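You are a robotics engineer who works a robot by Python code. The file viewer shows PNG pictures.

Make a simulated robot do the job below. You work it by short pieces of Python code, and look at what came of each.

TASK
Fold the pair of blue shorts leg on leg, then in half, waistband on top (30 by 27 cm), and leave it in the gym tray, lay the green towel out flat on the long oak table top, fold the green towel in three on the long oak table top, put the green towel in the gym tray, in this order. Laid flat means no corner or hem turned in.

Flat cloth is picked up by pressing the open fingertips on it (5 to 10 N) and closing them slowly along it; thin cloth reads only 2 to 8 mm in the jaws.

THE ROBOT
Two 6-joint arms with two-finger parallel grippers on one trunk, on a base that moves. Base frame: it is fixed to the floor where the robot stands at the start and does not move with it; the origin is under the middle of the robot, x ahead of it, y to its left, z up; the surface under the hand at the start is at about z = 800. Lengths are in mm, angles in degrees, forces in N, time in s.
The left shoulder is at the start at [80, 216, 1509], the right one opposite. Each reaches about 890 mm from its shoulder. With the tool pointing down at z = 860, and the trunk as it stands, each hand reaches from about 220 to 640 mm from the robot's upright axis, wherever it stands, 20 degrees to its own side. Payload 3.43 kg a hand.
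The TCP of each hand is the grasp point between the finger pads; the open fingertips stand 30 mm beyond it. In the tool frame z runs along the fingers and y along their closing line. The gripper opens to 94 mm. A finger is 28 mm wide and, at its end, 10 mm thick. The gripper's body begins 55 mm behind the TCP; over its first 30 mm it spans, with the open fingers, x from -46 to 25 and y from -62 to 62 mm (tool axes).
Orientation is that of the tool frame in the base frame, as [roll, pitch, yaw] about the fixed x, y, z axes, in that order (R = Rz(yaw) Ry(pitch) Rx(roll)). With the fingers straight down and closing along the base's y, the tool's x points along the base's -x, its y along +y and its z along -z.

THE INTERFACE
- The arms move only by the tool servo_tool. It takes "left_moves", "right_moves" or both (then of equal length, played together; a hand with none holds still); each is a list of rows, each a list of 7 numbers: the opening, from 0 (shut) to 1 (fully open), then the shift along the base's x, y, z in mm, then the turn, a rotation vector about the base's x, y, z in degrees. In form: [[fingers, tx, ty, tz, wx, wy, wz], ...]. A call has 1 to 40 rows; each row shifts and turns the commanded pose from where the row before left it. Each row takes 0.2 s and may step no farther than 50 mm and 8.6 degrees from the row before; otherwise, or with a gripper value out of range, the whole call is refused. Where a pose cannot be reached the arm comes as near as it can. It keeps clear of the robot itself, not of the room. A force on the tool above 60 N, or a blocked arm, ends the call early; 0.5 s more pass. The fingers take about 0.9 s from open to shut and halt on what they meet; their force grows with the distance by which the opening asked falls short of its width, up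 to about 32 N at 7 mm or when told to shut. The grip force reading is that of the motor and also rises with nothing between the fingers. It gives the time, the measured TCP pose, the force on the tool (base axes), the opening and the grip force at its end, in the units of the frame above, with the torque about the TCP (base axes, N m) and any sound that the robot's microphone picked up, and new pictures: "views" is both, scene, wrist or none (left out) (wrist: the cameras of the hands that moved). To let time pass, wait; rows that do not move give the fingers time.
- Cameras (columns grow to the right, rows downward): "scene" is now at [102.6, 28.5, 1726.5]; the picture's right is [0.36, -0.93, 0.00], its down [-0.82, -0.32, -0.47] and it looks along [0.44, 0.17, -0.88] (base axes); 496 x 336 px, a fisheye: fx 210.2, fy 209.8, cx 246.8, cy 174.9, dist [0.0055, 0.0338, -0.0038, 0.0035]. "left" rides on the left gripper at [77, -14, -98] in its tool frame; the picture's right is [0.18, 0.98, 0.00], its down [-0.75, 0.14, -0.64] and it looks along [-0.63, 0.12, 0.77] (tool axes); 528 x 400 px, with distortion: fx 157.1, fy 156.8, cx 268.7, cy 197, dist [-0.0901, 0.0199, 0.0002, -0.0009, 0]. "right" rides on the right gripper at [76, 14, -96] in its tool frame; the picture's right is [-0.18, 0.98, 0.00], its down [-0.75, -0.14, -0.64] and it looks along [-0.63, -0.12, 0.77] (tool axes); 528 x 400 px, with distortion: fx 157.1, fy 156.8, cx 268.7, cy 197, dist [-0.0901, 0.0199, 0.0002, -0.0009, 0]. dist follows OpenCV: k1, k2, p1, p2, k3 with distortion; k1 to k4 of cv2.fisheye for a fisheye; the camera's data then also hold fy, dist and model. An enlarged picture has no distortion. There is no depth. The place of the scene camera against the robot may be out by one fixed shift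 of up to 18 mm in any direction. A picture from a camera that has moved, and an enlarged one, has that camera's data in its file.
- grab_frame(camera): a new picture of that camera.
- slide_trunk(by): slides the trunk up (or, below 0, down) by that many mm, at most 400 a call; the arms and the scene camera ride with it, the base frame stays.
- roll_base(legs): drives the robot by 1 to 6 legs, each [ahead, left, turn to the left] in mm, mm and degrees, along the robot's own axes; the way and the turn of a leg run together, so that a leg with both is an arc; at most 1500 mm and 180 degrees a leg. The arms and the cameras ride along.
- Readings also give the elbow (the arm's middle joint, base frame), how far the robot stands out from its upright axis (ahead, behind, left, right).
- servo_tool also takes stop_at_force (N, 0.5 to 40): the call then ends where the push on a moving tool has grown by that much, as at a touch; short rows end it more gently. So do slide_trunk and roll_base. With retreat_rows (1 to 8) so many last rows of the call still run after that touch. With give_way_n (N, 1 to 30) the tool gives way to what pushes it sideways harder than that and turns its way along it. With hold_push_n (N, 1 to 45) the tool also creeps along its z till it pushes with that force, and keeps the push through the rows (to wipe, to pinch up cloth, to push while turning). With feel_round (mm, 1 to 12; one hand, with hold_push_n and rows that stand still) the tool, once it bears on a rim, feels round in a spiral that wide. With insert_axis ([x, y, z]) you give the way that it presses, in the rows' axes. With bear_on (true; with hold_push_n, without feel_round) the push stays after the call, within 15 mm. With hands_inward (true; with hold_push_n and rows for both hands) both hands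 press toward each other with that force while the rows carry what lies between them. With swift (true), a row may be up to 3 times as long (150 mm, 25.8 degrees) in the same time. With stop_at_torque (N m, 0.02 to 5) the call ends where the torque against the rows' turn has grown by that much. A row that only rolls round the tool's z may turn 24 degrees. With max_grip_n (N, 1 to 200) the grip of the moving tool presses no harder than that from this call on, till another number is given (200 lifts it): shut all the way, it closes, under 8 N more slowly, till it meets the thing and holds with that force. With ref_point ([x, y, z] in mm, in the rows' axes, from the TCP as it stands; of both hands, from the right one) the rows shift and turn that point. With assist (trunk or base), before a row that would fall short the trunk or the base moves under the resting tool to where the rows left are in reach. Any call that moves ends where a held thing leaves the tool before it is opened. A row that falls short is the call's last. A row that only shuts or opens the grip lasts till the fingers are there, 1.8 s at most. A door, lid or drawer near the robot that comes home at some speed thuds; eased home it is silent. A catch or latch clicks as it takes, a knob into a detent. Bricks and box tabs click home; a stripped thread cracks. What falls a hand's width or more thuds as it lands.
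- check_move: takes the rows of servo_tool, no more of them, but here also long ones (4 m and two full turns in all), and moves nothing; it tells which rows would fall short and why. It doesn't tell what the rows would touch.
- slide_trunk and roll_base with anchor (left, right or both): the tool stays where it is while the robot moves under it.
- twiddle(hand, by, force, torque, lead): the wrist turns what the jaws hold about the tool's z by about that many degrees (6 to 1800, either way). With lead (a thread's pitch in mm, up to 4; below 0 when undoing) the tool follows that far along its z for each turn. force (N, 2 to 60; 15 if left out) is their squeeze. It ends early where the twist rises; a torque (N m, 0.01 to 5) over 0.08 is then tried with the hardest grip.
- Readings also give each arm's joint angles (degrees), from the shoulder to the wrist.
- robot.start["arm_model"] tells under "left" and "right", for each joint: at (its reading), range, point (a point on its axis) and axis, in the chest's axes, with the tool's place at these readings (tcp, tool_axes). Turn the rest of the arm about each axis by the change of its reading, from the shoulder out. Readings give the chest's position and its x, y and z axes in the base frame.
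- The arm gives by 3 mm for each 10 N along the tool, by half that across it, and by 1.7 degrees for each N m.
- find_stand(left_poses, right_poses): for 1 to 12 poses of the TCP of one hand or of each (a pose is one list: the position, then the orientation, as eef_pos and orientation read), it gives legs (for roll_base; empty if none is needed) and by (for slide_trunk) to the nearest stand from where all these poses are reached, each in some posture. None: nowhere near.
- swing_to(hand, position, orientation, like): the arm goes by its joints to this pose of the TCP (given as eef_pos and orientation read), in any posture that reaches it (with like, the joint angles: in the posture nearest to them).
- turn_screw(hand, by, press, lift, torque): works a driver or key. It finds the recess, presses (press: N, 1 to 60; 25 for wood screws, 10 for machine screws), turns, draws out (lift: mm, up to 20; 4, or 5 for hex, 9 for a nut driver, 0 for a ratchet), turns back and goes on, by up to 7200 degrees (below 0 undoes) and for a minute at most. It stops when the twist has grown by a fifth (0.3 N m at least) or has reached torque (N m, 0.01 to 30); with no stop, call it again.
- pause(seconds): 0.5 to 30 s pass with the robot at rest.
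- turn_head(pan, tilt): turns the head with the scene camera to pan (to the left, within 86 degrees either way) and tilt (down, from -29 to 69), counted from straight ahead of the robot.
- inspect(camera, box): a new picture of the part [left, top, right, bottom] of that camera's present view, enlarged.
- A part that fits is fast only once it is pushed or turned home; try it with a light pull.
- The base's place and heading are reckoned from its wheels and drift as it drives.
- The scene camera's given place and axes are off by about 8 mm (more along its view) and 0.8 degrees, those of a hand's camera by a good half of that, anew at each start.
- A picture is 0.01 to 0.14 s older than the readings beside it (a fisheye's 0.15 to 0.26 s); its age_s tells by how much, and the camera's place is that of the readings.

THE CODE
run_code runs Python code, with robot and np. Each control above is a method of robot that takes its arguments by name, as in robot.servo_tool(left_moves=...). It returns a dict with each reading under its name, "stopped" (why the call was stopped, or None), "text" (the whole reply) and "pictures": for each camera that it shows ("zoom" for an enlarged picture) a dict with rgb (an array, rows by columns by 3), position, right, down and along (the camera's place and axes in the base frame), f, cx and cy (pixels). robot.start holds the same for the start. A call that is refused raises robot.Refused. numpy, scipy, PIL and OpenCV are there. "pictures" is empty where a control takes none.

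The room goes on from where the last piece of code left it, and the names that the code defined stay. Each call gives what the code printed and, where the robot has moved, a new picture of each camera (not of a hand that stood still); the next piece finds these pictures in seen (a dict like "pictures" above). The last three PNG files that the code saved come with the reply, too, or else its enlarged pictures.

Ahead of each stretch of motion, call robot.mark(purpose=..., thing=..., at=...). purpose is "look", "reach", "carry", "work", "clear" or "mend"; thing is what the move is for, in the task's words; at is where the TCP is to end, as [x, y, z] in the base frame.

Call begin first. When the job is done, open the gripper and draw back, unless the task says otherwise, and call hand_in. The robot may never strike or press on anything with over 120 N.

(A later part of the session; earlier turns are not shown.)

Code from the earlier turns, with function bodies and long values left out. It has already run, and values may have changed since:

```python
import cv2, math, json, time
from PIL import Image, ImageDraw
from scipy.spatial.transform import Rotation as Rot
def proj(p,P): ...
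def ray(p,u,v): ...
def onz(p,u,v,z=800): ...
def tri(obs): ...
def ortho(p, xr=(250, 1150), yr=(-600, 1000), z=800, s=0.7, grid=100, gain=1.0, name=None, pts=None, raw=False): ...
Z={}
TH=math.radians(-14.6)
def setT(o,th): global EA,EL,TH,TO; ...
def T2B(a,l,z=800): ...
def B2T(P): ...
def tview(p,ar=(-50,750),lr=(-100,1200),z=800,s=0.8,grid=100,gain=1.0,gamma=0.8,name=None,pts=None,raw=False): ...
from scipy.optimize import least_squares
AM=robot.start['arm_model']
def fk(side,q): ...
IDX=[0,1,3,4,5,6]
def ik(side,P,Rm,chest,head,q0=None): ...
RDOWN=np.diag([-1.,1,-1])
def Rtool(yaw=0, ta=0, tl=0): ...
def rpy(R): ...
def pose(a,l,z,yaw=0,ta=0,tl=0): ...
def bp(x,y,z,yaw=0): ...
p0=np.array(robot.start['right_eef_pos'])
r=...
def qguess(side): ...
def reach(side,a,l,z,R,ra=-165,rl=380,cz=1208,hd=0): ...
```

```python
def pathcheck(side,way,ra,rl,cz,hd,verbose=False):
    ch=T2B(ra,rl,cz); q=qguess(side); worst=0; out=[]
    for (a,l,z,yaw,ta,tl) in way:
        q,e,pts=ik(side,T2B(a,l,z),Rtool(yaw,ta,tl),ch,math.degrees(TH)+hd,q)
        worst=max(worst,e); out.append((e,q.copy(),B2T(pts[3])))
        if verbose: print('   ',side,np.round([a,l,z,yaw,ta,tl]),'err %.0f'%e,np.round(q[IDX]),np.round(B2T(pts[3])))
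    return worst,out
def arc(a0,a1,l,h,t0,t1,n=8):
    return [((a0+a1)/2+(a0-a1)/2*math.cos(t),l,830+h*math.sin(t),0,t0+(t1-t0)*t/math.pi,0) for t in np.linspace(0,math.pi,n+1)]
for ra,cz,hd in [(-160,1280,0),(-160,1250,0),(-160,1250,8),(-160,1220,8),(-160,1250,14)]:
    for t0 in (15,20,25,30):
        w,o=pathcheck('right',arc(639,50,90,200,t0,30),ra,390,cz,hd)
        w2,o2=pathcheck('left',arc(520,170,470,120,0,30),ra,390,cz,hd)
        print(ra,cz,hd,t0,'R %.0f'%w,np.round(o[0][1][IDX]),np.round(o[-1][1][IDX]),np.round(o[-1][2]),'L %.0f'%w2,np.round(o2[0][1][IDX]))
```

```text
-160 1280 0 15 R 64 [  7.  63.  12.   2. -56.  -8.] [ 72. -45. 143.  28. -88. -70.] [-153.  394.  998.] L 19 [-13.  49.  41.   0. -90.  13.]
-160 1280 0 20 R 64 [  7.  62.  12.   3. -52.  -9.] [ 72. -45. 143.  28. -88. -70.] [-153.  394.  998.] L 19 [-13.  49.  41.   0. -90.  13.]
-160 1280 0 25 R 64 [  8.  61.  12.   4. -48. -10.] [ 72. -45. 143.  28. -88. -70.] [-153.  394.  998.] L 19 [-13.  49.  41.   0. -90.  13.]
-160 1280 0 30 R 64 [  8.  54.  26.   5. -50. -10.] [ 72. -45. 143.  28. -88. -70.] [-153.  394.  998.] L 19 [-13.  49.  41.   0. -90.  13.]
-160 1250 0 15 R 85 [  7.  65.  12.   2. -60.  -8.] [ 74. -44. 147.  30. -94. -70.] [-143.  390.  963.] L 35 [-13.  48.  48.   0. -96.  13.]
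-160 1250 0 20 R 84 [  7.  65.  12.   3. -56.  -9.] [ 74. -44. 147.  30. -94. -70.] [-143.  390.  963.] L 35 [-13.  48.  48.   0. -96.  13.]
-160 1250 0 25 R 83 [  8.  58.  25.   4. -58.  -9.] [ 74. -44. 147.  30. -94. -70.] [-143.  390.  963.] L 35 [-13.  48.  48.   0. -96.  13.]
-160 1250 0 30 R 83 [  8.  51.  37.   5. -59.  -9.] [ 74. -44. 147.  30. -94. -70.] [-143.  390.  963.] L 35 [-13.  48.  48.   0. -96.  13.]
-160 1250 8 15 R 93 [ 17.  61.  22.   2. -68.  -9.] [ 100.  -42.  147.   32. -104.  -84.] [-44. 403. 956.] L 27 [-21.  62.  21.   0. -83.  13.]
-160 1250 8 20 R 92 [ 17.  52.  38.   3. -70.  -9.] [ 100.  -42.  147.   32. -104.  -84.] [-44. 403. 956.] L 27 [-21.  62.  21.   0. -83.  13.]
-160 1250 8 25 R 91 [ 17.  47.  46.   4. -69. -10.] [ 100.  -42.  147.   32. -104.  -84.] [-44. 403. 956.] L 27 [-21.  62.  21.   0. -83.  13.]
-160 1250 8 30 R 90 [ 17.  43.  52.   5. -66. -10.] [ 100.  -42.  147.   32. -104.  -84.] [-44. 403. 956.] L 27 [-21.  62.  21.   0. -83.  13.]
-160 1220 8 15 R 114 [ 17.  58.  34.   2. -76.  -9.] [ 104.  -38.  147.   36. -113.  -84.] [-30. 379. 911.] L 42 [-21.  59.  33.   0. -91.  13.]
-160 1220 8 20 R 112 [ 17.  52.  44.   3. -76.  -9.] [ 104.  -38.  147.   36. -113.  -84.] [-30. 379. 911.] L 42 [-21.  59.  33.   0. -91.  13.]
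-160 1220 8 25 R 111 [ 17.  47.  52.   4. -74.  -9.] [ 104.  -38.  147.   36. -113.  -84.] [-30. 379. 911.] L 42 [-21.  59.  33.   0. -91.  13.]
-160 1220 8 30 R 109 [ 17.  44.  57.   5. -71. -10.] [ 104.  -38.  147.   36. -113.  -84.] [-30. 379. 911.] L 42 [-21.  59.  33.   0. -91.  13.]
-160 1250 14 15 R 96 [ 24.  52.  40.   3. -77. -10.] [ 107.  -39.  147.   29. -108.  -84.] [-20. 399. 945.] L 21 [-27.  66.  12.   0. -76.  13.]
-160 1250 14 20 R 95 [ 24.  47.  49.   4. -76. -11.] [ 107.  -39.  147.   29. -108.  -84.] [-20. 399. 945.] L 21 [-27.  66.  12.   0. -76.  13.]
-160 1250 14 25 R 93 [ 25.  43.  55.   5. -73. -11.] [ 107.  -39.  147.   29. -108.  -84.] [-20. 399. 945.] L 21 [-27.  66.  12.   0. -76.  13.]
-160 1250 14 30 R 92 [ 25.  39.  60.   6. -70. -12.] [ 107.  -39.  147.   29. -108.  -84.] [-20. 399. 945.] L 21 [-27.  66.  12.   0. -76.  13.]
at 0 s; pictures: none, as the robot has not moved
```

```python
ST=dict(robot.start)
def upd(r):
    for k,v in r.items():
        if k not in('pictures','text'): ST[k]=v
    return r
def cur(side):
    return np.array(ST[side+'_eef_pos'],float), Rot.from_euler('xyz',ST[side+'_orientation'],degrees=True).as_matrix()
def rob():
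    x,y,h=ST['robot x, y, heading']; t=B2T([x,y,0]); return t[0],t[1],h-math.degrees(TH)
def show(r=None):
    if r is not None: upd(r); print('stopped:',r.get('stopped'),'| t',r.get('clock'))
    for s in('left','right'):
        p,R=cur(s); zt=R[:,2]; yt=R[:,1]
        print(' ',s,'T',np.round(B2T(p),1),'z',np.round([zt@EA,zt@EL,zt[2]],2),'y',np.round([yt@EA,yt@EL,yt[2]],2),'F',ST[s+'_ft_force'],'w',ST[s+'_gripper_width'],'g',ST[s+'_grip_force'],'q',np.round(np.array(ST[s+'_joint angles'])[IDX]))
    print('  robot T',np.round(rob(),1),'chest',ST['chest position'][2])
    if r is not None:
        for k in r:
            if 'sound' in k or 'heard' in k: print('  SOUND',k,r[k])
def leg(frm,to):
    # frm,to: (a,l,heading) in the table frame -> one arc leg
    th=math.radians(to[2]-frm[2]); h=math.radians(frm[2])
    d=np.array([to[0]-frm[0],to[1]-frm[1]]); d=np.array([[math.cos(h),math.sin(h)],[-math.sin(h),math.cos(h)]])@d
    if abs(th)>1e-4:
        M=np.array([[math.sin(th),-(1-math.cos(th))],[1-math.cos(th),math.sin(th)]])/th; d=np.linalg.solve(M,d)
    return [float(d[0]),float(d[1]),math.degrees(th)]
legs=[leg(rob(),(-330,392,0)),[168,0,0]]
print(legs)
robot.mark(purpose='reach',thing='pair of blue shorts',at=[float(x) for x in T2B(639,90,830)])
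r=robot.roll_base(legs=legs); print(r['text']); show(r)
```

```text
[[137.27741910974152, 227.24442891351424, -14.4], [168, 0, 0]]
clock: 4.1
left_eef_pos: [846.1, 530.4, 1022.6]
left_orientation: [180.0, 0.0, 165.8]
left_ft_force: [-1.9, 0.8, 2.1]
left_wrist_torque: [-0.18, -0.35, -0.26]
left_gripper_width: 93.9
left_grip_force: 0.0
left_joint angles: [38.8, 13.1, 0.0, 95.1, 0.0, -108.1, -38.7]
left_elbow: [562.0, 400.0, 1164.0]
right_eef_pos: [902.1, -15.6, 1137.6]
right_orientation: [-179.9, 0.0, 165.5]
right_ft_force: [-0.2, 1.3, 0.7]
right_wrist_torque: [-0.06, -0.09, -0.06]
right_gripper_width: 93.9
right_grip_force: 0.1
right_joint angles: [-19.6, 38.1, 0.0, 76.0, -0.1, -114.2, 19.7]
right_elbow: [599.0, -44.0, 1246.0]
trunk travel left (down, up): [-840.0, 0.0]
robot x, y, heading: [320.8, 160.7, -14.2]
stands out: [650.0, 380.0, 550.0, 350.0]
chest position: [322.3, 162.6, 1508.4]
chest axes: [[0.9688, -0.2477, 0.0008], [0.2477, 0.9688, -0.0001], [-0.0007, 0.0003, 1.0]]
head pan, tilt: [21.4, 62.1]
stopped: None | t 4.1
  left T [ 250.2  876.8 1022.6] z [-0.  0. -1.] y [-0.01  1.    0.  ] F [-1.9, 0.8, 2.1] w 93.9 g 0.0 q [  39.   13.   95.    0. -108.  -39.]
  right T [ 442.   362.5 1137.6] z [ 0. -0. -1.] y [-0.  1. -0.] F [-0.2, 1.3, 0.7] w 93.9 g 0.1 q [ -20.   38.   76.   -0. -114.   20.]
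  robot T [-165.   386.6    0.4] chest 1508.4
at 4 s; pictures: scene, right, left
```

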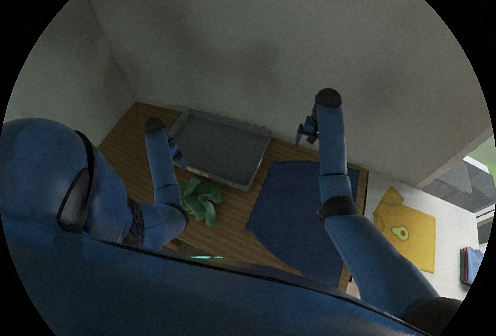

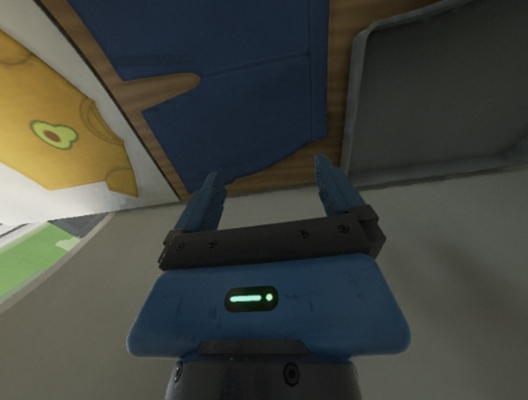

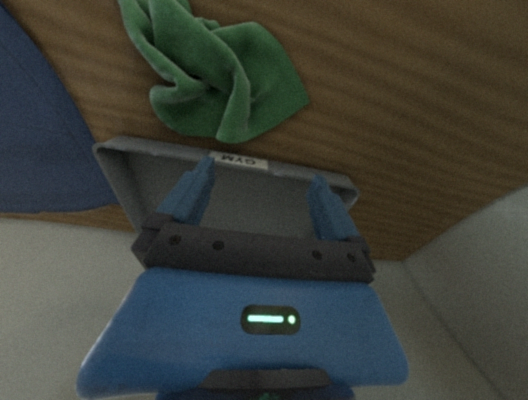

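```python
S1=dict(seen)
Z['r5']=robot.inspect(camera='right',box=[80,0,380,215])['pictures']['zoom']
Z['l3']=robot.inspect(camera='left',box=[100,0,330,175])['pictures']['zoom']
Z['s2']=robot.inspect(camera='scene',box=[150,95,380,295])['pictures']['zoom']
tview([S1['right'],Z['r5']],lr=(-50,1150),s=0.9,gain=2.2,grid=50,name='o1.png')
tview([S1['scene'],Z['s2']],lr=(-50,1150),s=0.9,gain=2.6,grid=50,name='o2.png')
Image.fromarray(Z['l3']['rgb']).resize((1056,800),Image.LANCZOS).point(lambda v:min(255,v*1.7)).save('o3.png')
```

```text
at 4 s; pictures: o1.png, o2.png, o3.png
```

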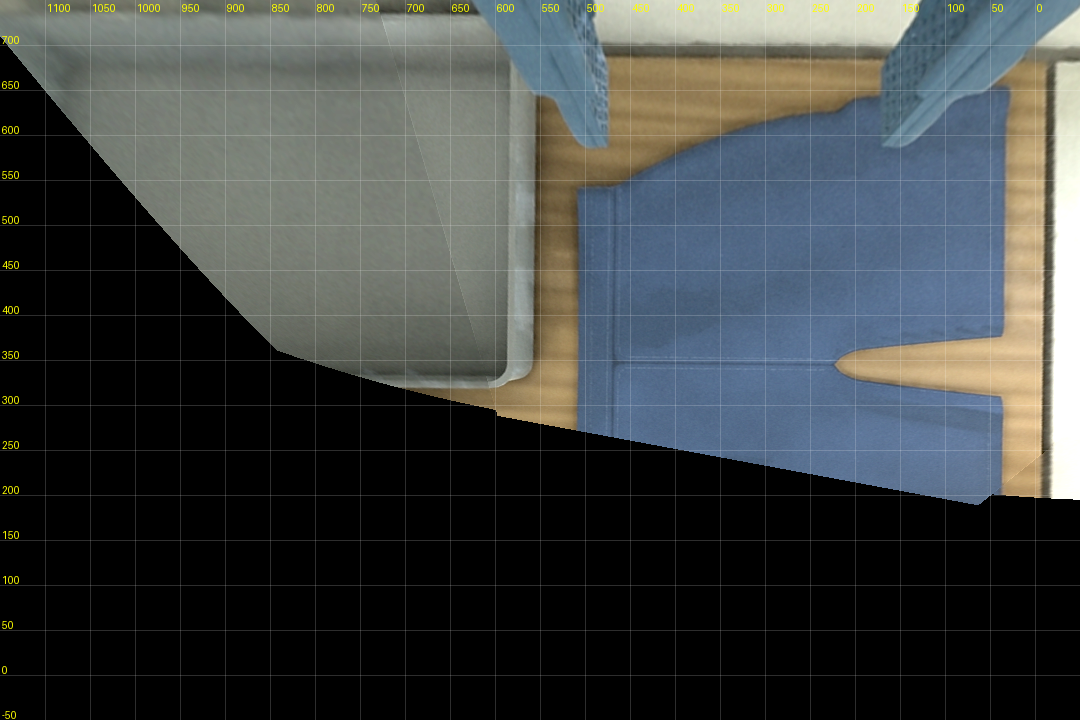

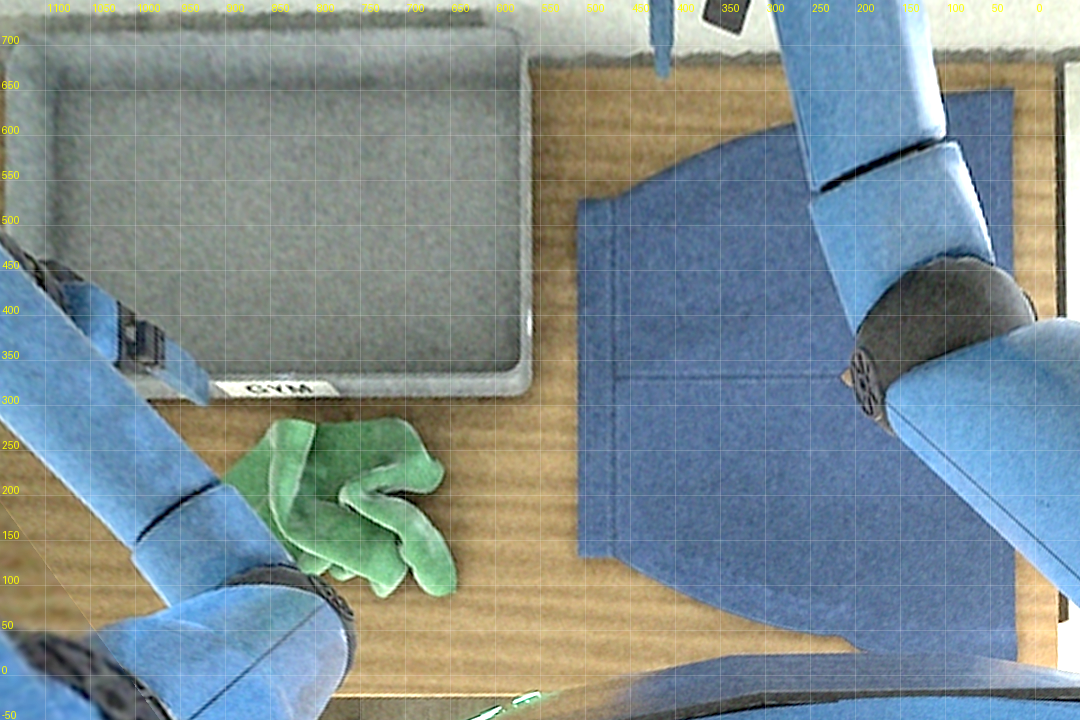

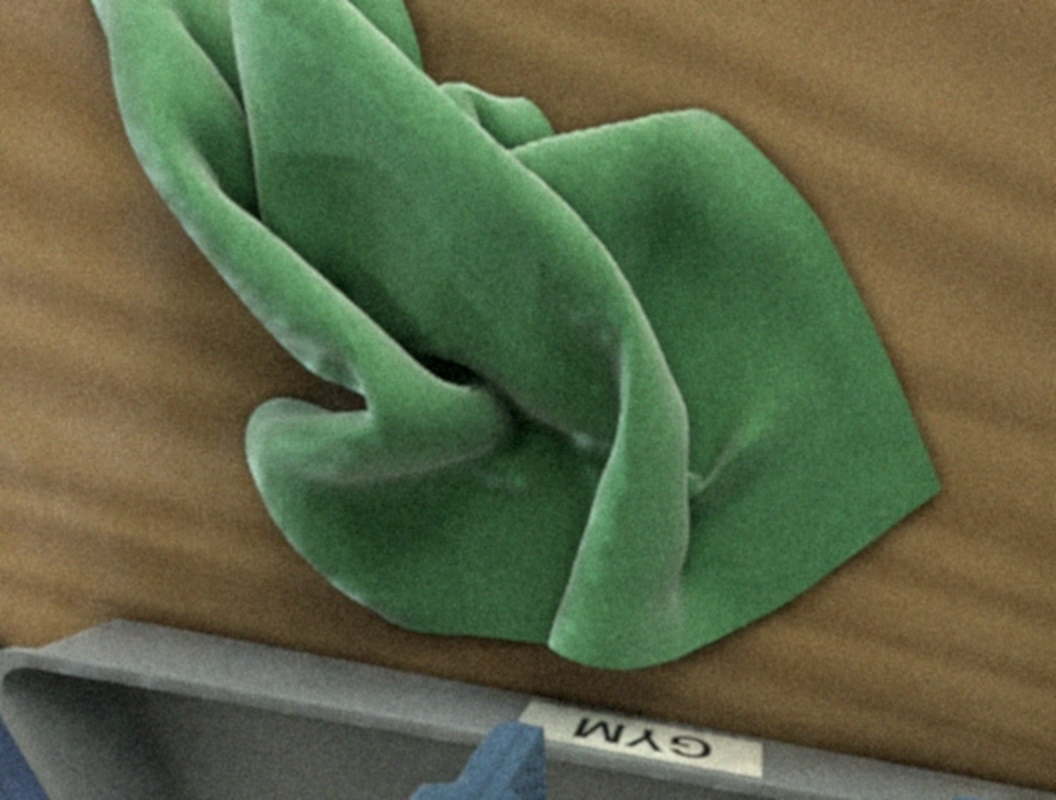

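```python
from scipy.spatial.transform import Slerp
from scipy.interpolate import PchipInterpolator
OPEN={'left':1.0,'right':1.0}
def W(a,l,z,yaw=0,ta=0,tl=0,g=None): return (T2B(a,l,z),Rtool(yaw,ta,tl),g)
def plan(ways,step=40,dstep=7.5,n=None,ease=True,start=None):
    # ways: {side:[(pos,R,opening or None),...]} with equal numbers of waypoints; smooth curve through them
    sides=list(ways); K=len(ways[sides[0]]); D={}
    seg=np.zeros(K)
    for s in sides:
        p,R=cur(s) if start is None or s not in start else start[s]
        P=[p]+[w[0] for w in ways[s]]; Rs=[R]+[w[1] for w in ways[s]]; G=[OPEN[s]]
        for w in ways[s]: G.append(G[-1] if w[2] is None else w[2])
        D[s]=(np.array(P),Rot.from_matrix(np.array(Rs)),np.array(G))
        for k in range(K):
            seg[k]=max(seg[k],np.linalg.norm(P[k+1]-P[k])/step,math.degrees(Rot.from_matrix(Rs[k+1]@Rs[k].T).magnitude())/dstep,0.3)
    t=np.r_[0,np.cumsum(seg)]
    N=n or max(1,int(math.ceil(t[-1]*(1.2 if ease else 1))))
    while True:
        u=np.linspace(0,1,N+1)
        if ease and N>=4:
            v=np.ones(N); v[0]=v[-1]=0.5
            if N>=8: v[0]=v[-1]=0.4; v[1]=v[-2]=0.8
            u=np.r_[0,np.cumsum(v)]/v.sum()
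        tt=np.clip(u*t[-1],0,t[-1]); out={}; ok=True
        for s in sides:
            P,Rs,G=D[s]
            pp=PchipInterpolator(t,P)(tt) if K>1 else P[0]+(P[1]-P[0])*(tt/t[-1])[:,None]
            rr=Slerp(t,Rs)(tt); gg=np.interp(tt,t,G); rows=[]
            for i in range(N):
                w=np.degrees((rr[i+1]*rr[i].inv()).as_rotvec()); d=pp[i+1]-pp[i]
                if np.linalg.norm(d)>49.5 or np.linalg.norm(w)>8.5: ok=False
                rows.append([float(np.clip(gg[i+1],0,1))]+[float(x) for x in d]+[float(x) for x in w])
            out[s+'_moves']=rows
        if ok: return out
        N+=1
def run(mv,check=True,quiet=False,**kw):
    N=len(next(iter(mv.values())))
    if check and N<=40:
        c=robot.check_move(**mv)
        if 'fall short' in c['text']:
            print('NOT RUN:',c['text']); raise RuntimeError('falls short')
    for i in range(0,N,40):
        r=robot.servo_tool(**{k:v[i:i+40] for k,v in mv.items()},**kw); upd(r)
        if r['stopped']: break
    for k,v in mv.items(): OPEN[k[:-6]]=v[-1][0]
    if not quiet: show(r)
    return r
def go(left=None,right=None,step=40,dstep=7.5,n=None,ease=True,tail=0,check=True,**kw):
    ways={}
    if left is not None: ways['left']=left
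    if right is not None: ways['right']=right
    mv=plan(ways,step,dstep,n,ease)
    for k in mv: mv[k]+=[[mv[k][-1][0],0,0,0,0,0,0] for _ in range(tail)]
    return run(mv,check,**kw)
def mark(purpose,thing,a,l,z): robot.mark(purpose=purpose,thing=thing,at=[round(float(x),1) for x in T2B(a,l,z)])
SH='pair of blue shorts'
mark('reach',SH,627,67,832)
r=go(left=[W(505,474,1148,g=0.5)],right=[W(600,67,1150,ta=30,g=0.5)])
r=robot.slide_trunk(by=-258); show(r)
```

```text
NOT RUN: left hand would fall short: row 8 (row 8: joint 5 at its end (1 is at the shoulder); short by 37.0 mm and 0.0 degrees; another posture of the arm reaches the last pose; with assist the robot looks for a place from which the rows are in reach)
Traceback (most recent call last):
  File "code12", line 59, in <module>
    r=go(left=[W(505,474,1148,g=0.5)],right=[W(600,67,1150,ta=30,g=0.5)])
  File "code12", line 55, in go
    return run(mv,check,**kw)
  File "code12", line 42, in run
    print('NOT RUN:',c['text']); raise RuntimeError('falls short')
                                 ^^^^^^^^^^^^^^^^^^^^^^^^^^^^^^^^^
RuntimeError: falls short
at 4 s; pictures: scene
```

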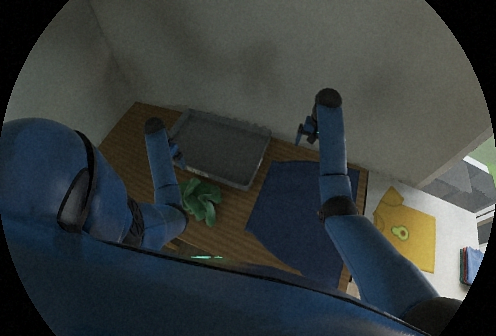

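```python
mark('reach',SH,627,67,832)
r=go(left=[W(420,700,1075,g=0.75),W(505,474,1148,g=0.5)],right=[W(530,210,1144,ta=15,g=0.75),W(600,67,1150,ta=30,g=0.5)])
r=robot.slide_trunk(by=-258); show(r)
```

```text
stopped: None | t 7.8
  left T [ 506.   474.2 1147.7] z [-0. -0. -1.] y [ 0.01  1.   -0.  ] F [-2.0, 0.8, 0.0] w 46.6 g 0.1 q [ -13.   47.   61.    0. -108.   12.]
  right T [ 601.3   66.9 1149.6] z [ 0.5   0.   -0.87] y [-0.  1. -0.] F [0.0, 1.9, 1.2] w 48.0 g 0.0 q [ 11.  43.  64.   5. -77. -10.]
  robot T [-164.9  386.5    0.4] chest 1508.4
stopped: None | t 11.4
  left T [506.  473.5 890.3] z [-0. -0. -1.] y [ 0.01  1.   -0.  ] F [-1.3, 0.0, 2.3] w 46.6 g 0.0 q [ -13.   47.   61.    0. -108.   12.]
  right T [600.5  66.5 892.6] z [ 0.5   0.   -0.87] y [-0.  1. -0.] F [-0.5, 2.9, 0.8] w 48.0 g 0.0 q [ 11.  43.  64.   5. -78. -10.]
  robot T [-164.9  386.5    0.4] chest 1250.2
at 11 s; pictures: scene, right, left
```

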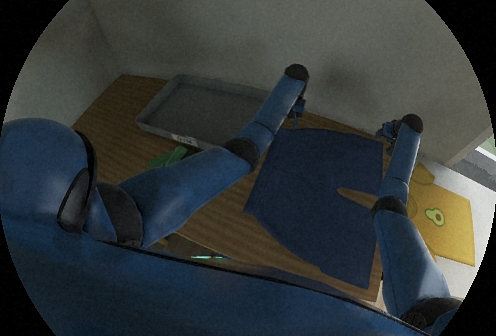

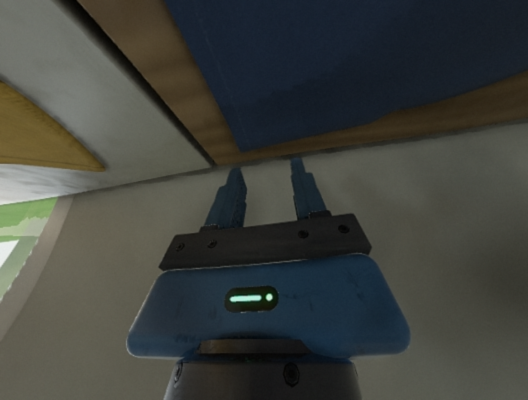

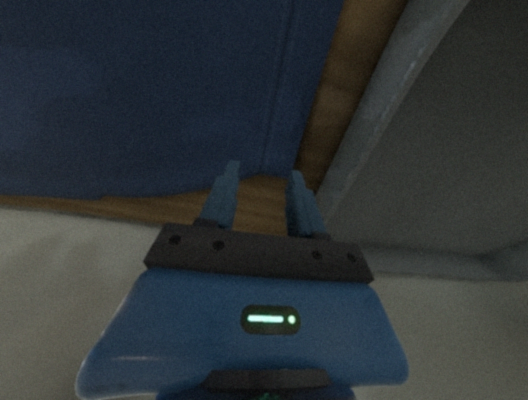

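```python
S2=dict(seen)
Z['r6']=robot.inspect(camera='right',box=[170,80,350,220])['pictures']['zoom']
Z['l6']=robot.inspect(camera='left',box=[180,100,360,240])['pictures']['zoom']
tview([S2['right'],Z['r6']],ar=(520,720),lr=(-30,200),z=802,s=3,gain=2.5,grid=20,name='o1.png')
tview([S2['left'],Z['l6']],ar=(400,620),lr=(380,620),z=802,s=3,gain=2.5,grid=20,name='o2.png')
tview([S2['scene']],lr=(-50,1150),s=0.8,gain=2.6,grid=50,name='o3.png')
```

```text
at 11 s; pictures: o1.png, o2.png, o3.png
```

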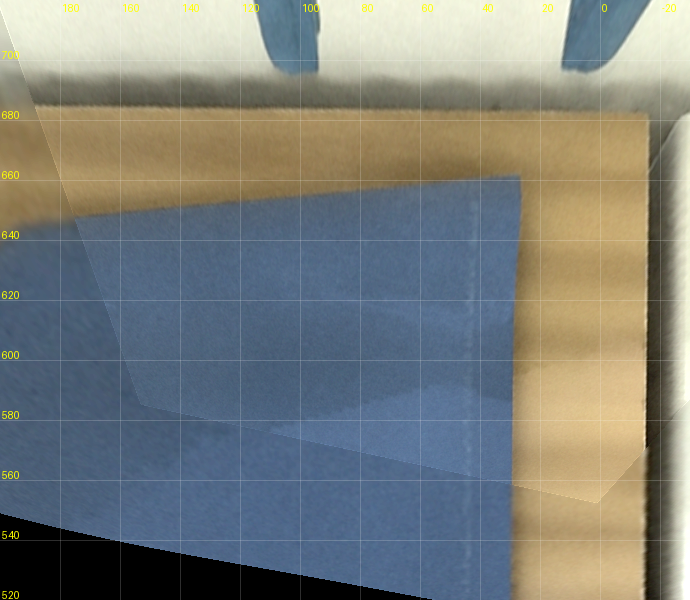

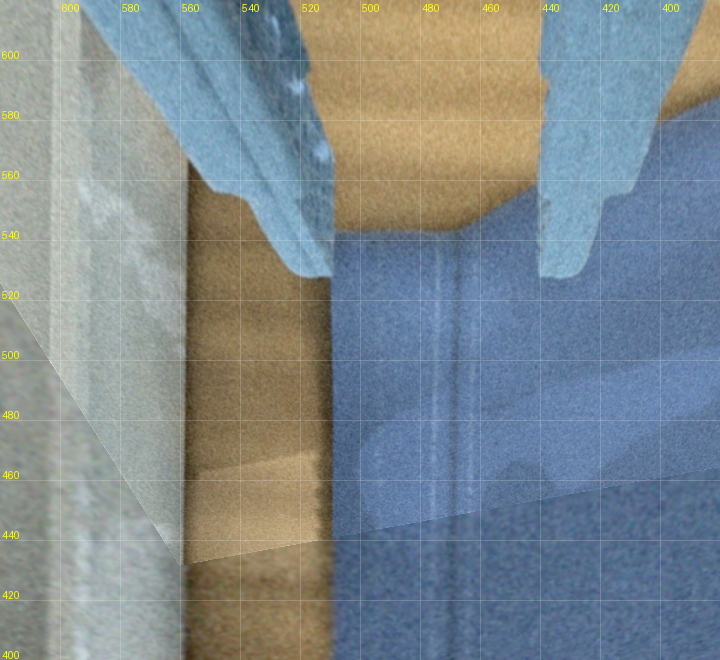

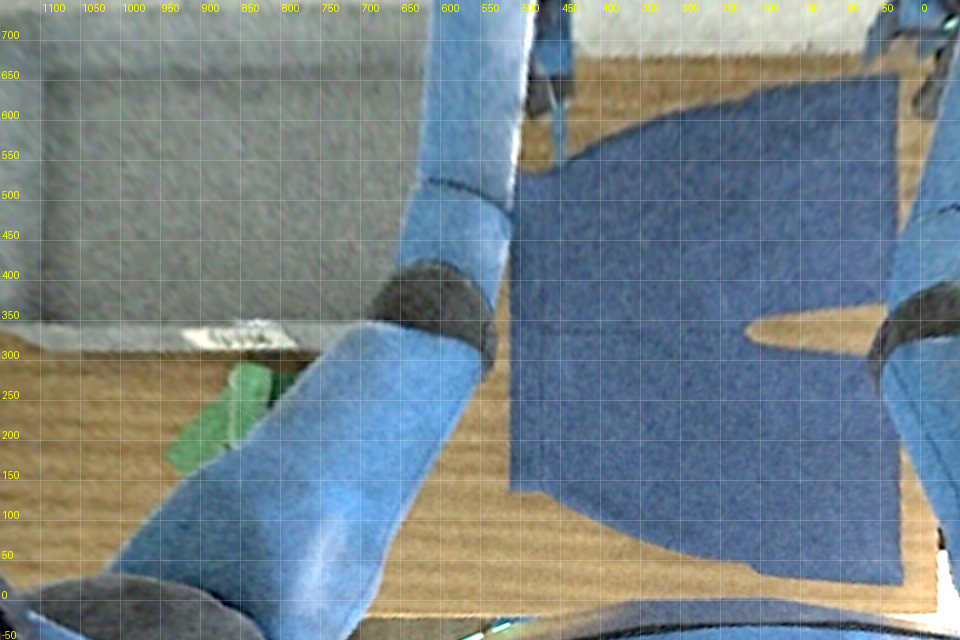

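```python
def pinch_rows(side,shift=(0,0,0),pre=5,post=3,dmm=6.0):
    w0=OPEN[side]*94; n=max(1,int(round((w0-14)/dmm))); ws=list(np.linspace(w0,14,n+1)[1:])+[0]
    rows=[[OPEN[side],0,0,0,0,0,0] for _ in range(pre)]
    g=[w/94 for w in ws]+[0]*post
    dw=[0]+list(-np.diff([w0]+ws)/w0)+[0]*(post-1)
    sv=shift[0]*EA+shift[1]*EL+np.array([0,0,shift[2]])
    for gi,f in zip(g,dw): rows.append([float(gi)]+[float(x) for x in sv*f]+[0,0,0])
    return rows
mark('reach',SH,632,64,832)
r=go(left=[W(526,473,838)],right=[W(632,64,840,ta=30)],step=20)
mv=dict(left_moves=pinch_rows('left',(0,-21,0)),right_moves=pinch_rows('right',(0,21,0)))
r=run(mv,check=False,hold_push_n=7,insert_axis=[0,0,-1]); print(r['text'])
```

```text
stopped: None | t 13.0
  left T [525.5 473.  837.4] z [-0.  0. -1.] y [-0.01  1.    0.  ] F [-2.1, 0.8, 0.0] w 46.6 g 0.0 q [-12.  50.  45.  -0. -96.  12.]
  right T [632.9  64.7 838.6] z [ 0.5  -0.   -0.87] y [ 0.01  1.   -0.  ] F [-1.4, 2.8, 0.8] w 47.1 g 0.1 q [ 10.  50.  40.   5. -62. -11.]
  robot T [-164.9  386.5    0.4] chest 1250.1
stopped: None | t 16.6
  left T [525.4 453.2 832.9] z [ 0.    0.01 -1.  ] y [-0.01  1.    0.01] F [-2.8, 3.5, 6.7] w 2.6 g 32.4 q [-14.  52.  40.  -0. -93.  14.]
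  right T [632.   85.  835.3] z [ 0.51  0.   -0.86] y [0.01 1.   0.01] F [-0.5, 0.7, 6.9] w 3.7 g 32.0 q [  9.  49.  42.   5. -61.  -9.]
  robot T [-164.8  386.6    0.4] chest 1250.2
clock: 16.6
left_eef_pos: [1005.7, 51.1, 832.9]
left_orientation: [179.7, 0.2, 165.7]
left_ft_force: [-2.8, 3.5, 6.7]
left_mean force: [-1.12, 3.38, 5.36]
left_wrist_torque: [-0.19, -0.08, -0.18]
left_gripper_width: 2.6
left_grip_force: 32.4
left_joint angles: [-14.4, 52.4, 0.0, 40.5, -0.4, -92.8, 14.3]
left_elbow: [726.0, 203.0, 1058.0]
right_eef_pos: [1016.0, -332.0, 835.3]
right_orientation: [179.6, 30.4, 164.9]
right_ft_force: [-0.5, 0.7, 6.9]
right_mean force: [-0.55, 0.85, 7.56]
right_wrist_torque: [0.0, -0.21, -0.07]
right_gripper_width: 3.7
right_grip_force: 32.0
right_joint angles: [8.6, 49.4, 0.0, 41.5, 4.9, -61.0, -9.1]
right_elbow: [623.0, -183.0, 1043.0]
left joints allow a turn about the tool's z of: [180.0, -150.0]
right joints allow a turn about the tool's z of: [180.0, -160.0]
trunk travel left (down, up): [-582.0, 258.0]
robot x, y, heading: [321.0, 160.6, -14.2]
stands out: [820.0, 380.0, 350.0, 360.0]
chest position: [322.2, 162.9, 1250.2]
chest axes: [[0.9689, -0.2475, 0.0014], [0.2475, 0.9689, -0.0004], [-0.0012, 0.0007, 1.0]]
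head pan, tilt: [21.4, 62.1]
at 17 s; pictures: scene, right, left
```

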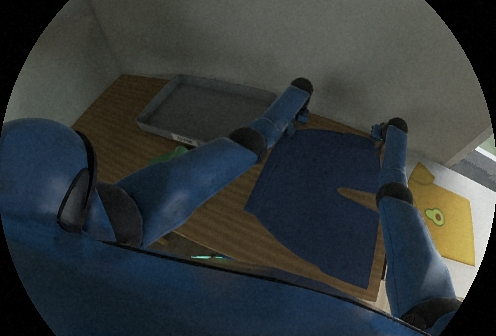

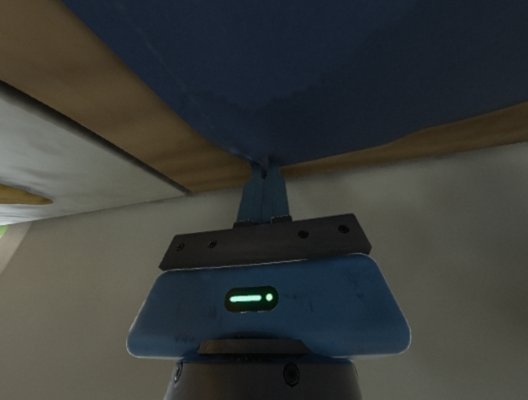

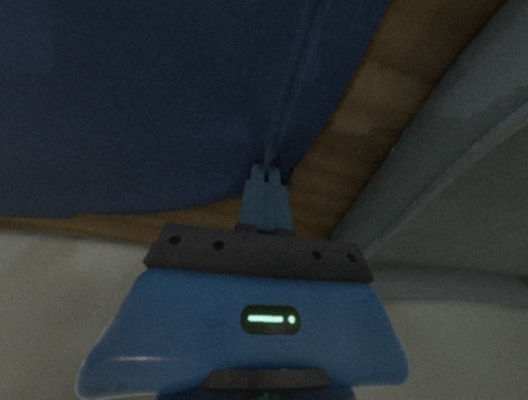

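```python
def zoom(cam,box,name=None,gain=2.0,sc=1.0):
    p=robot.inspect(camera=cam,box=list(box))['pictures']['zoom']
    I=Image.fromarray((255*np.clip(p['rgb']/255.*gain,0,1)**0.85).astype(np.uint8))
    if sc!=1: I=I.resize((int(I.width*sc),int(I.height*sc)),Image.LANCZOS)
    if name: I.save(name)
    return p
zoom('right',(190,90,340,210),'o1.png',2.5); zoom('left',(190,90,340,210),'o2.png',3)
print('close'); 
pathcheck('right',[(632,85,835,0,30,0),(570,85,930,0,30,0),(445,85,1030,0,30,0)],-165,386.5,1250,0.4,True)
pathcheck('left',[(525,453,833,0,0,0),(500,453,885,0,8,0),(445,453,940,0,22,0)],-165,386.5,1250,0.4,True)
print('back')
pathcheck('right',[(245,85,1030,0,30,0),(130,85,940,0,33,0),(50,85,850,0,35,0)],-365,386.5,1250,0.4,True)
pathcheck('left',[(245,453,940,0,22,0),(200,453,900,0,30,0),(160,453,850,0,35,0)],-365,386.5,1250,0.4,True)
```

```text
close
    right [632  85 835   0  30   0] err 0 [  8.  50.  41.   5. -61.  -9.] [ 215.  129. 1045.]
    right [570  85 930   0  30   0] err 0 [  9.  39.  78.   4. -88.  -8.] [172. 131. 994.]
    right [ 445   85 1030    0   30    0] err 4 [  12.   32.  114.    6. -115.   -7.] [135. 127. 963.]
    left [525 453 833   0   0   0] err 0 [-14.  53.  40.   0. -93.  14.] [ 215.  529. 1060.]
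    left [500 453 885   0   8   0] err 0 [ -15.   42.   70.   -2. -104.   14.] [ 173.  533. 1005.]
    left [445 453 940   0  22   0] err 0 [ -19.   30.  100.   -7. -109.   15.] [115. 536. 954.]
back
    right [ 245   85 1030    0   30    0] err 4 [  12.   32.  114.    6. -115.   -7.] [-65. 127. 963.]
    right [130  85 940   0  33   0] err 0 [  16.    7.  133.    9. -107.  -11.] [-207.  149.  895.]
    right [ 50  85 850   0  35   0] err 0 [ 22. -15. 135.  12. -87. -19.] [-340.  194.  891.]
    left [245 453 940   0  22   0] err 0 [ -19.   30.  100.   -7. -109.   15.] [-85. 536. 954.]
    left [200 453 900   0  30   0] err 0 [-22.  16. 111. -11. -99.  17.] [-158.  552.  913.]
    left [160 453 850   0  35   0] err 0 [-25.   5. 115. -14. -87.  21.] [-225.  575.  892.]
at 17 s; pictures: o1.png, o2.png
```

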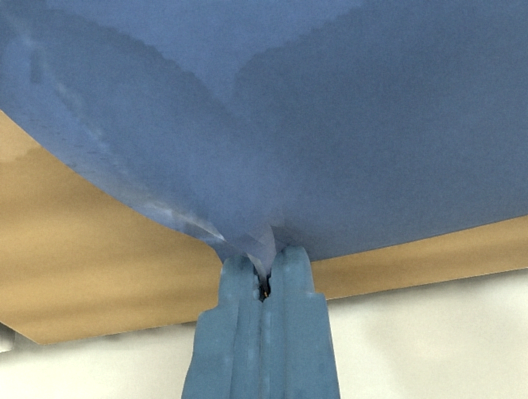

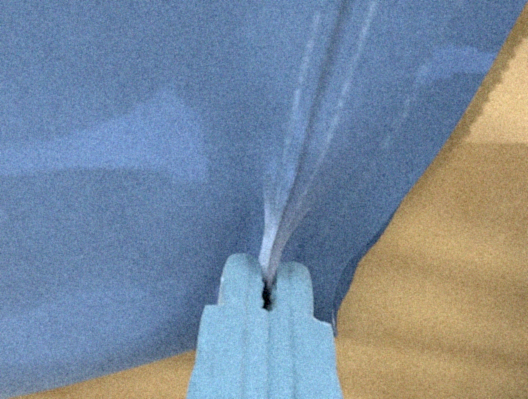

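```python
mark('work',SH,55,85,850)
r=go(left=[W(505,453,890,ta=8),W(440,453,950,ta=26)],right=[W(590,85,930,ta=31),W(450,85,1025,ta=34)],step=28)
```

```text
stopped: None | t 19.5
  left T [440.4 452.  946.2] z [ 0.43  0.   -0.9 ] y [0. 1. 0.] F [-1.1, -0.6, -0.1] w 2.6 g 31.8 q [ -20.   28.  104.   -9. -108.   15.]
  right T [ 450.3   85.1 1020.4] z [ 0.55 -0.   -0.83] y [-0.    1.   -0.01] F [-2.1, 3.3, 1.4] w 3.5 g 32.5 q [  12.   30.  114.    7. -112.   -8.]
  robot T [-164.9  386.5    0.4] chest 1250.1
at 20 s; pictures: scene, right, left
```

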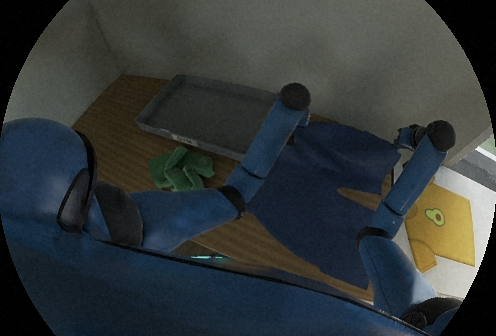

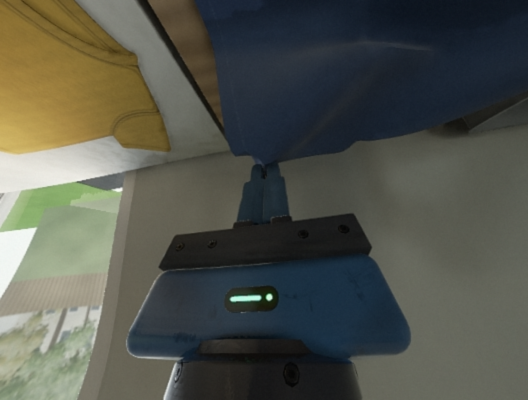

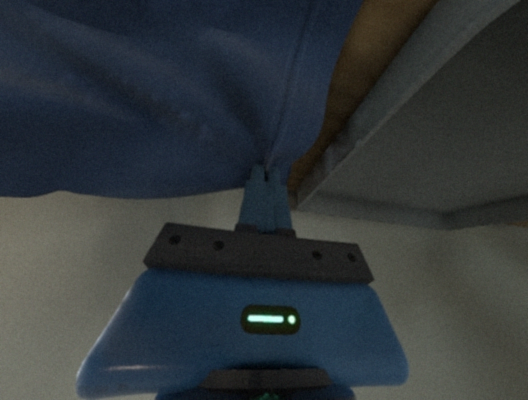

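```python
r=robot.roll_base(legs=[[-190,0,0]]); show(r)
p=zoom('scene',(190,90,400,260),'o1.png',2.4,1.6)
tview([robot.grab_frame(camera='scene')['pictures']['scene'],p],lr=(-50,750),s=1,gain=2.6,grid=50,name='o2.png')
```

```text
stopped: None | t 22.3
  left T [250.8 455.7 945.8] z [ 0.43  0.   -0.9 ] y [-0.01  1.   -0.  ] F [-0.7, 0.8, 0.8] w 2.6 g 31.4 q [ -20.   27.  105.   -8. -107.   15.]
  right T [ 264.4   89.9 1020.4] z [ 0.55  0.   -0.83] y [-0.01  1.   -0.  ] F [-1.2, 2.8, 0.4] w 3.5 g 32.2 q [  12.   30.  115.    7. -111.   -8.]
  robot T [-350.6  386.7    0.7] chest 1250.1
at 23 s; pictures: scene, right, left, o1.png, o2.png
```

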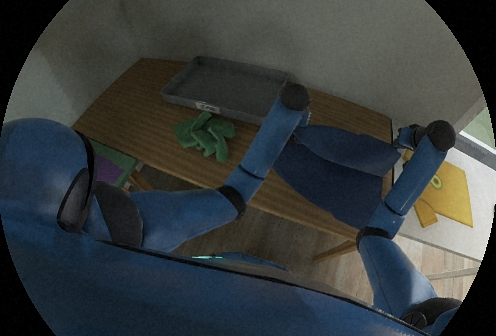

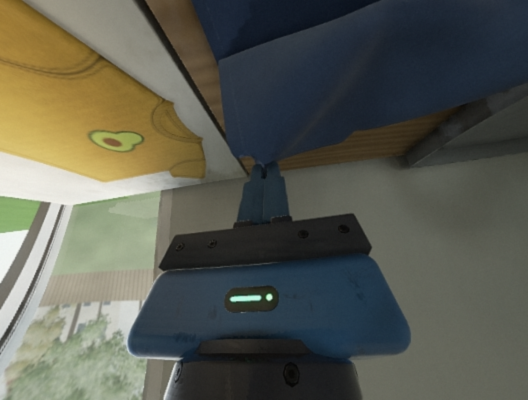

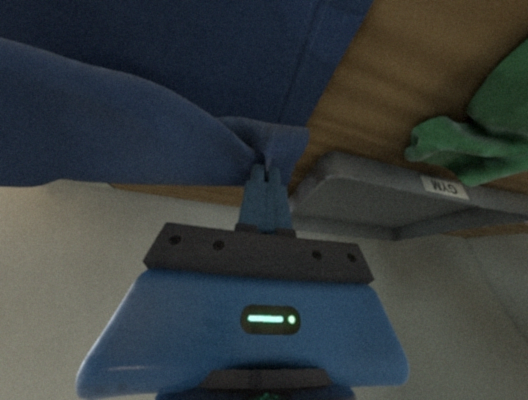

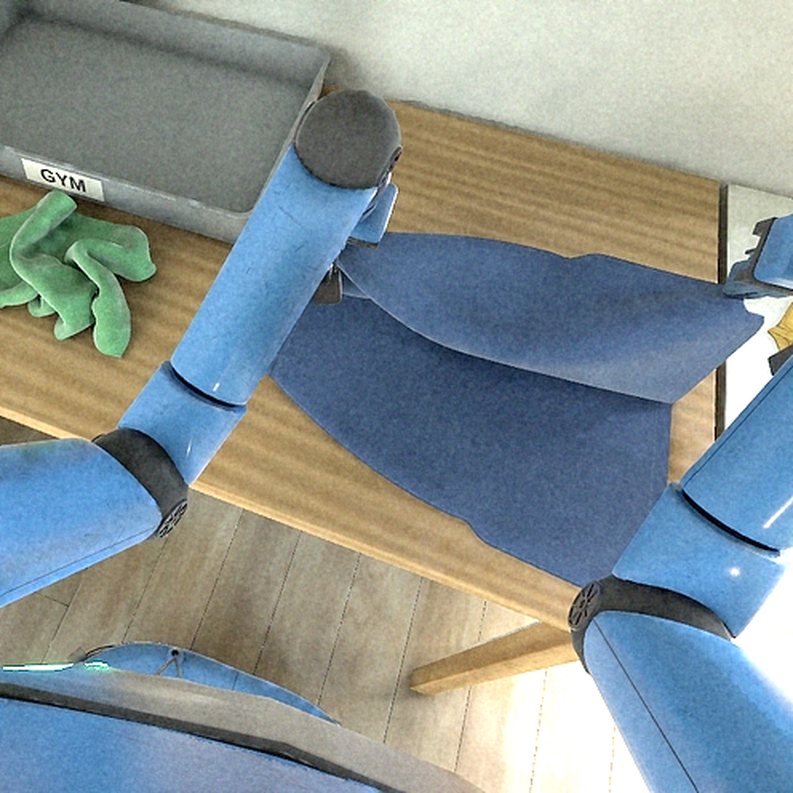

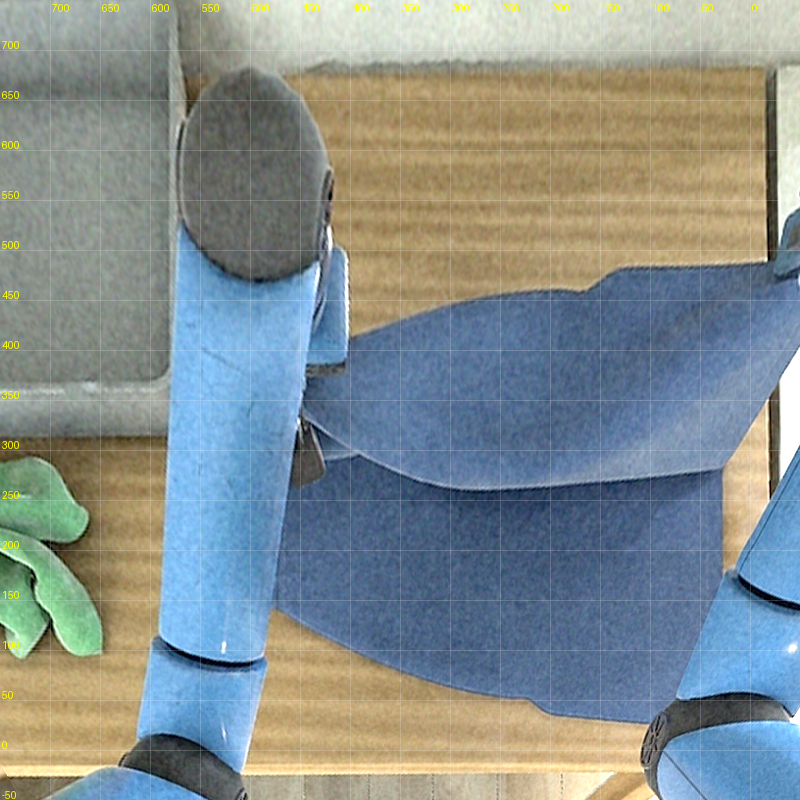

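```python
ra,rl,rh=rob()
pathcheck('right',[(264,90,1020,0,34,0),(165,90,950,0,50,0),(85,90,875,0,65,0)],ra,rl,1250,rh,True)
pathcheck('left',[(250,455,946,0,26,0),(215,452,912,0,45,0),(190,449,875,0,60,0)],ra,rl,1250,rh,True)
r=go(left=[W(218,452,915,ta=45),W(192,449,875,ta=60)],right=[W(165,90,955,ta=50),W(85,90,875,ta=65)],step=25)
p=zoom('scene',(190,110,400,280),'o1.png',2.4,1.6)
tview([robot.grab_frame(camera='scene')['pictures']['scene'],p],lr=(-50,750),ar=(-50,550),s=1.2,gain=2.6,grid=50,name='o2.png')
```

```text
right [ 264   90 1020    0   34    0] err 0 [  12.   30.  115.    7. -111.   -7.] [-61. 131. 953.]
    right [165  90 950   0  50   0] err 0 [ 17.  -0. 134.  13. -85. -12.] [-235.  162.  887.]
    right [ 85  90 875   0  65   0] err 0 [ 27. -27. 133.  32. -48. -34.] [-384.  229.  909.]
    left [250 455 946   0  26   0] err 0 [ -20.   27.  105.   -9. -107.   15.] [-86. 539. 945.]
    left [215 452 912   0  45   0] err 0 [-24.  10. 117. -17. -84.  19.] [-185.  564.  899.]
    left [190 449 875   0  60   0] err 0 [-29.  -3. 116. -28. -60.  30.] [-257.  594.  886.]
NOT RUN: right hand would fall short: row 11, 12 (row 11: the arm would meet the robot's body; short by 17.0 mm and 2.0 degrees; the last pose is in reach with the trunk moved by 250.0 mm; with assist the robot looks for a place from which the rows are in reach)
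Traceback (most recent call last):
  File "code19", line 5, in <module>
    r=go(left=[W(218,452,915,ta=45),W(192,449,875,ta=60)],right=[W(165,90,955,ta=50),W(85,90,875,ta=65)],step=25)
  File "code12", line 55, in go
    return run(mv,check,**kw)
  File "code12", line 42, in run
    print('NOT RUN:',c['text']); raise RuntimeError('falls short')
                                 ^^^^^^^^^^^^^^^^^^^^^^^^^^^^^^^^^
RuntimeError: falls short
at 23 s; pictures: scene
```

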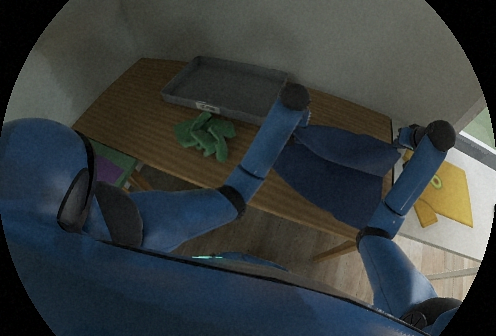

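```python
r=robot.slide_trunk(by=230,anchor='both'); show(r)
r=go(left=[W(218,452,915,ta=45),W(192,449,875,ta=60)],right=[W(165,90,955,ta=50),W(85,90,875,ta=65)],step=25)
p=zoom('scene',(190,110,400,280),'o1.png',2.4,1.6)
tview([robot.grab_frame(camera='scene')['pictures']['scene'],p],lr=(-50,750),ar=(-50,550),s=1.2,gain=2.6,grid=50,name='o2.png')
```

```text
stopped: None | t 26.8
  left T [250.8 455.4 945.3] z [ 0.43  0.   -0.9 ] y [-0.01  1.   -0.  ] F [-0.1, 0.0, -0.1] w 2.6 g 31.7 q [-20.  17.  78.  -9. -70.  21.]
  right T [ 264.6   89.9 1020. ] z [ 0.55  0.   -0.83] y [-0.01  1.   -0.  ] F [-1.1, 2.4, 0.7] w 3.5 g 31.7 q [ 12.  12.  95.   6. -74. -12.]
  robot T [-350.4  386.7    0.7] chest 1478.1
stopped: None | t 29.8
  left T [191.2 448.8 876.1] z [ 0.87 -0.   -0.5 ] y [0. 1. 0.] F [-0.6, 1.7, 1.0] w 2.6 g 32.7 q [-29.   0.  71. -61. -28.  73.]
  right T [ 84.1  89.5 875.4] z [ 0.91 -0.   -0.42] y [ 0.  1. -0.] F [0.6, 5.0, 2.7] w 3.5 g 31.9 q [ 27. -20.  86.  82. -24. -93.]
  robot T [-350.4  386.7    0.7] chest 1478.1
at 30 s; pictures: scene, right, left, o1.png, o2.png
```

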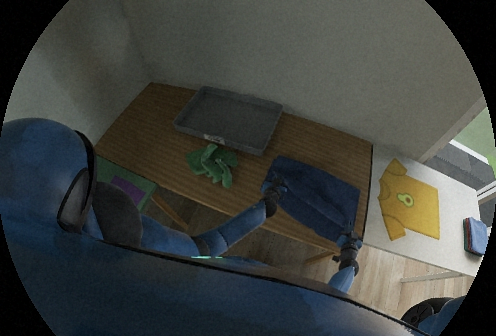

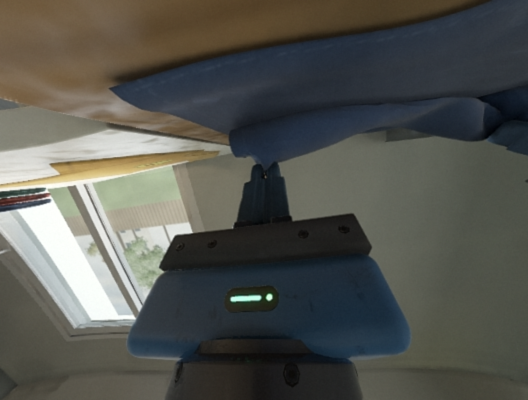

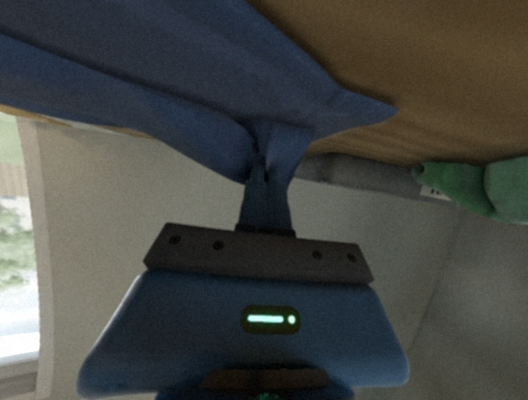

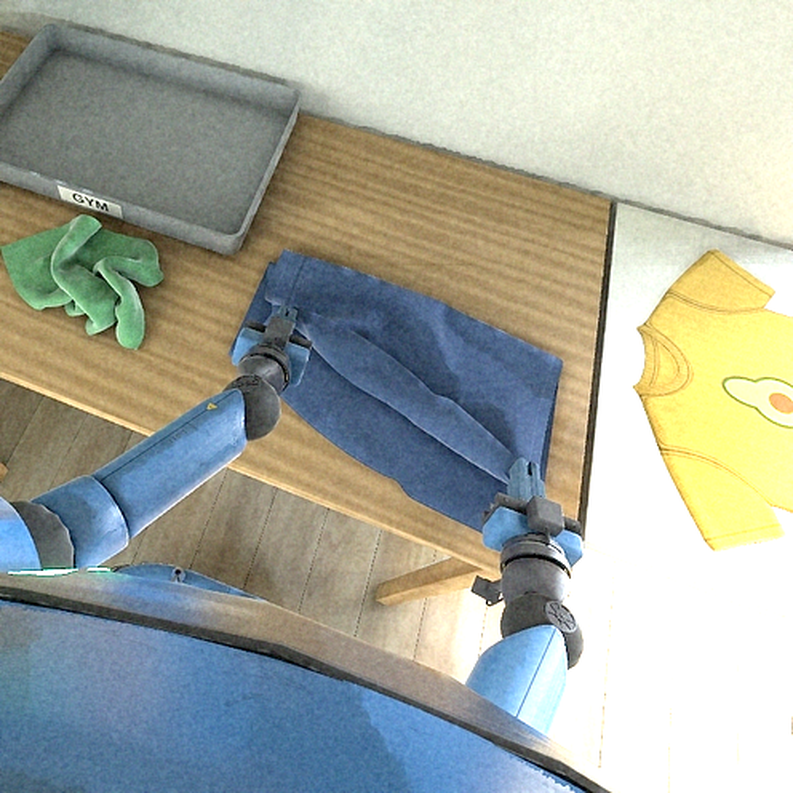

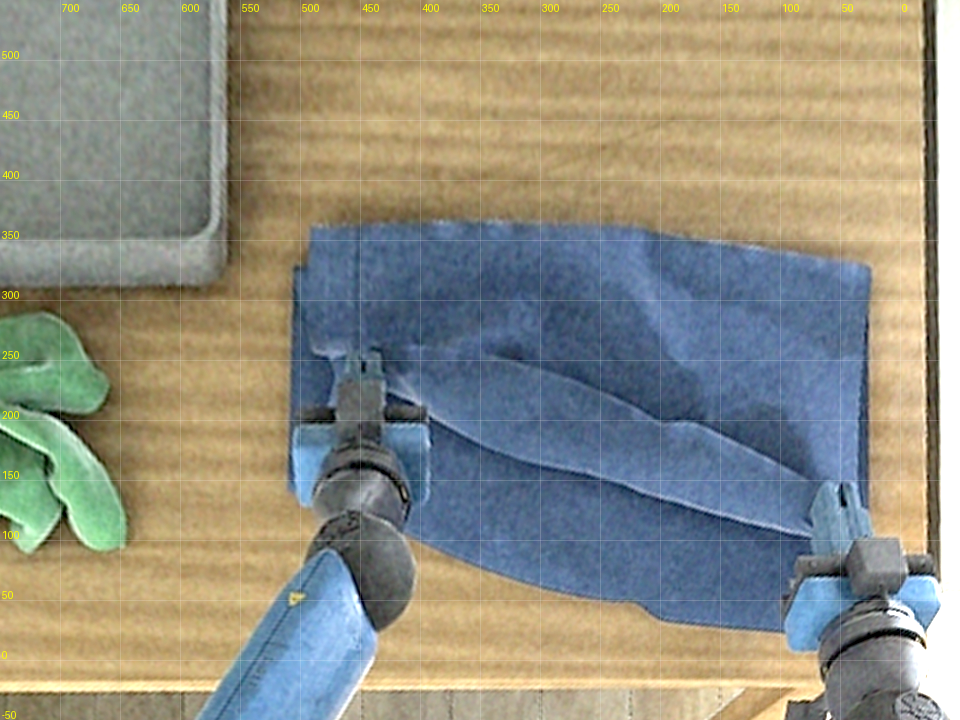

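```python
Z['r7']=zoom('right',(200,20,528,230),'o1.png',2.5,1.7)
Z['l7']=zoom('left',(0,30,410,250),'o2.png',2.8,1.7)
Z['s7']=zoom('scene',(255,145,370,260),'o3.png',2.8,1.8)
```

```text
at 30 s; pictures: o1.png, o2.png, o3.png
```

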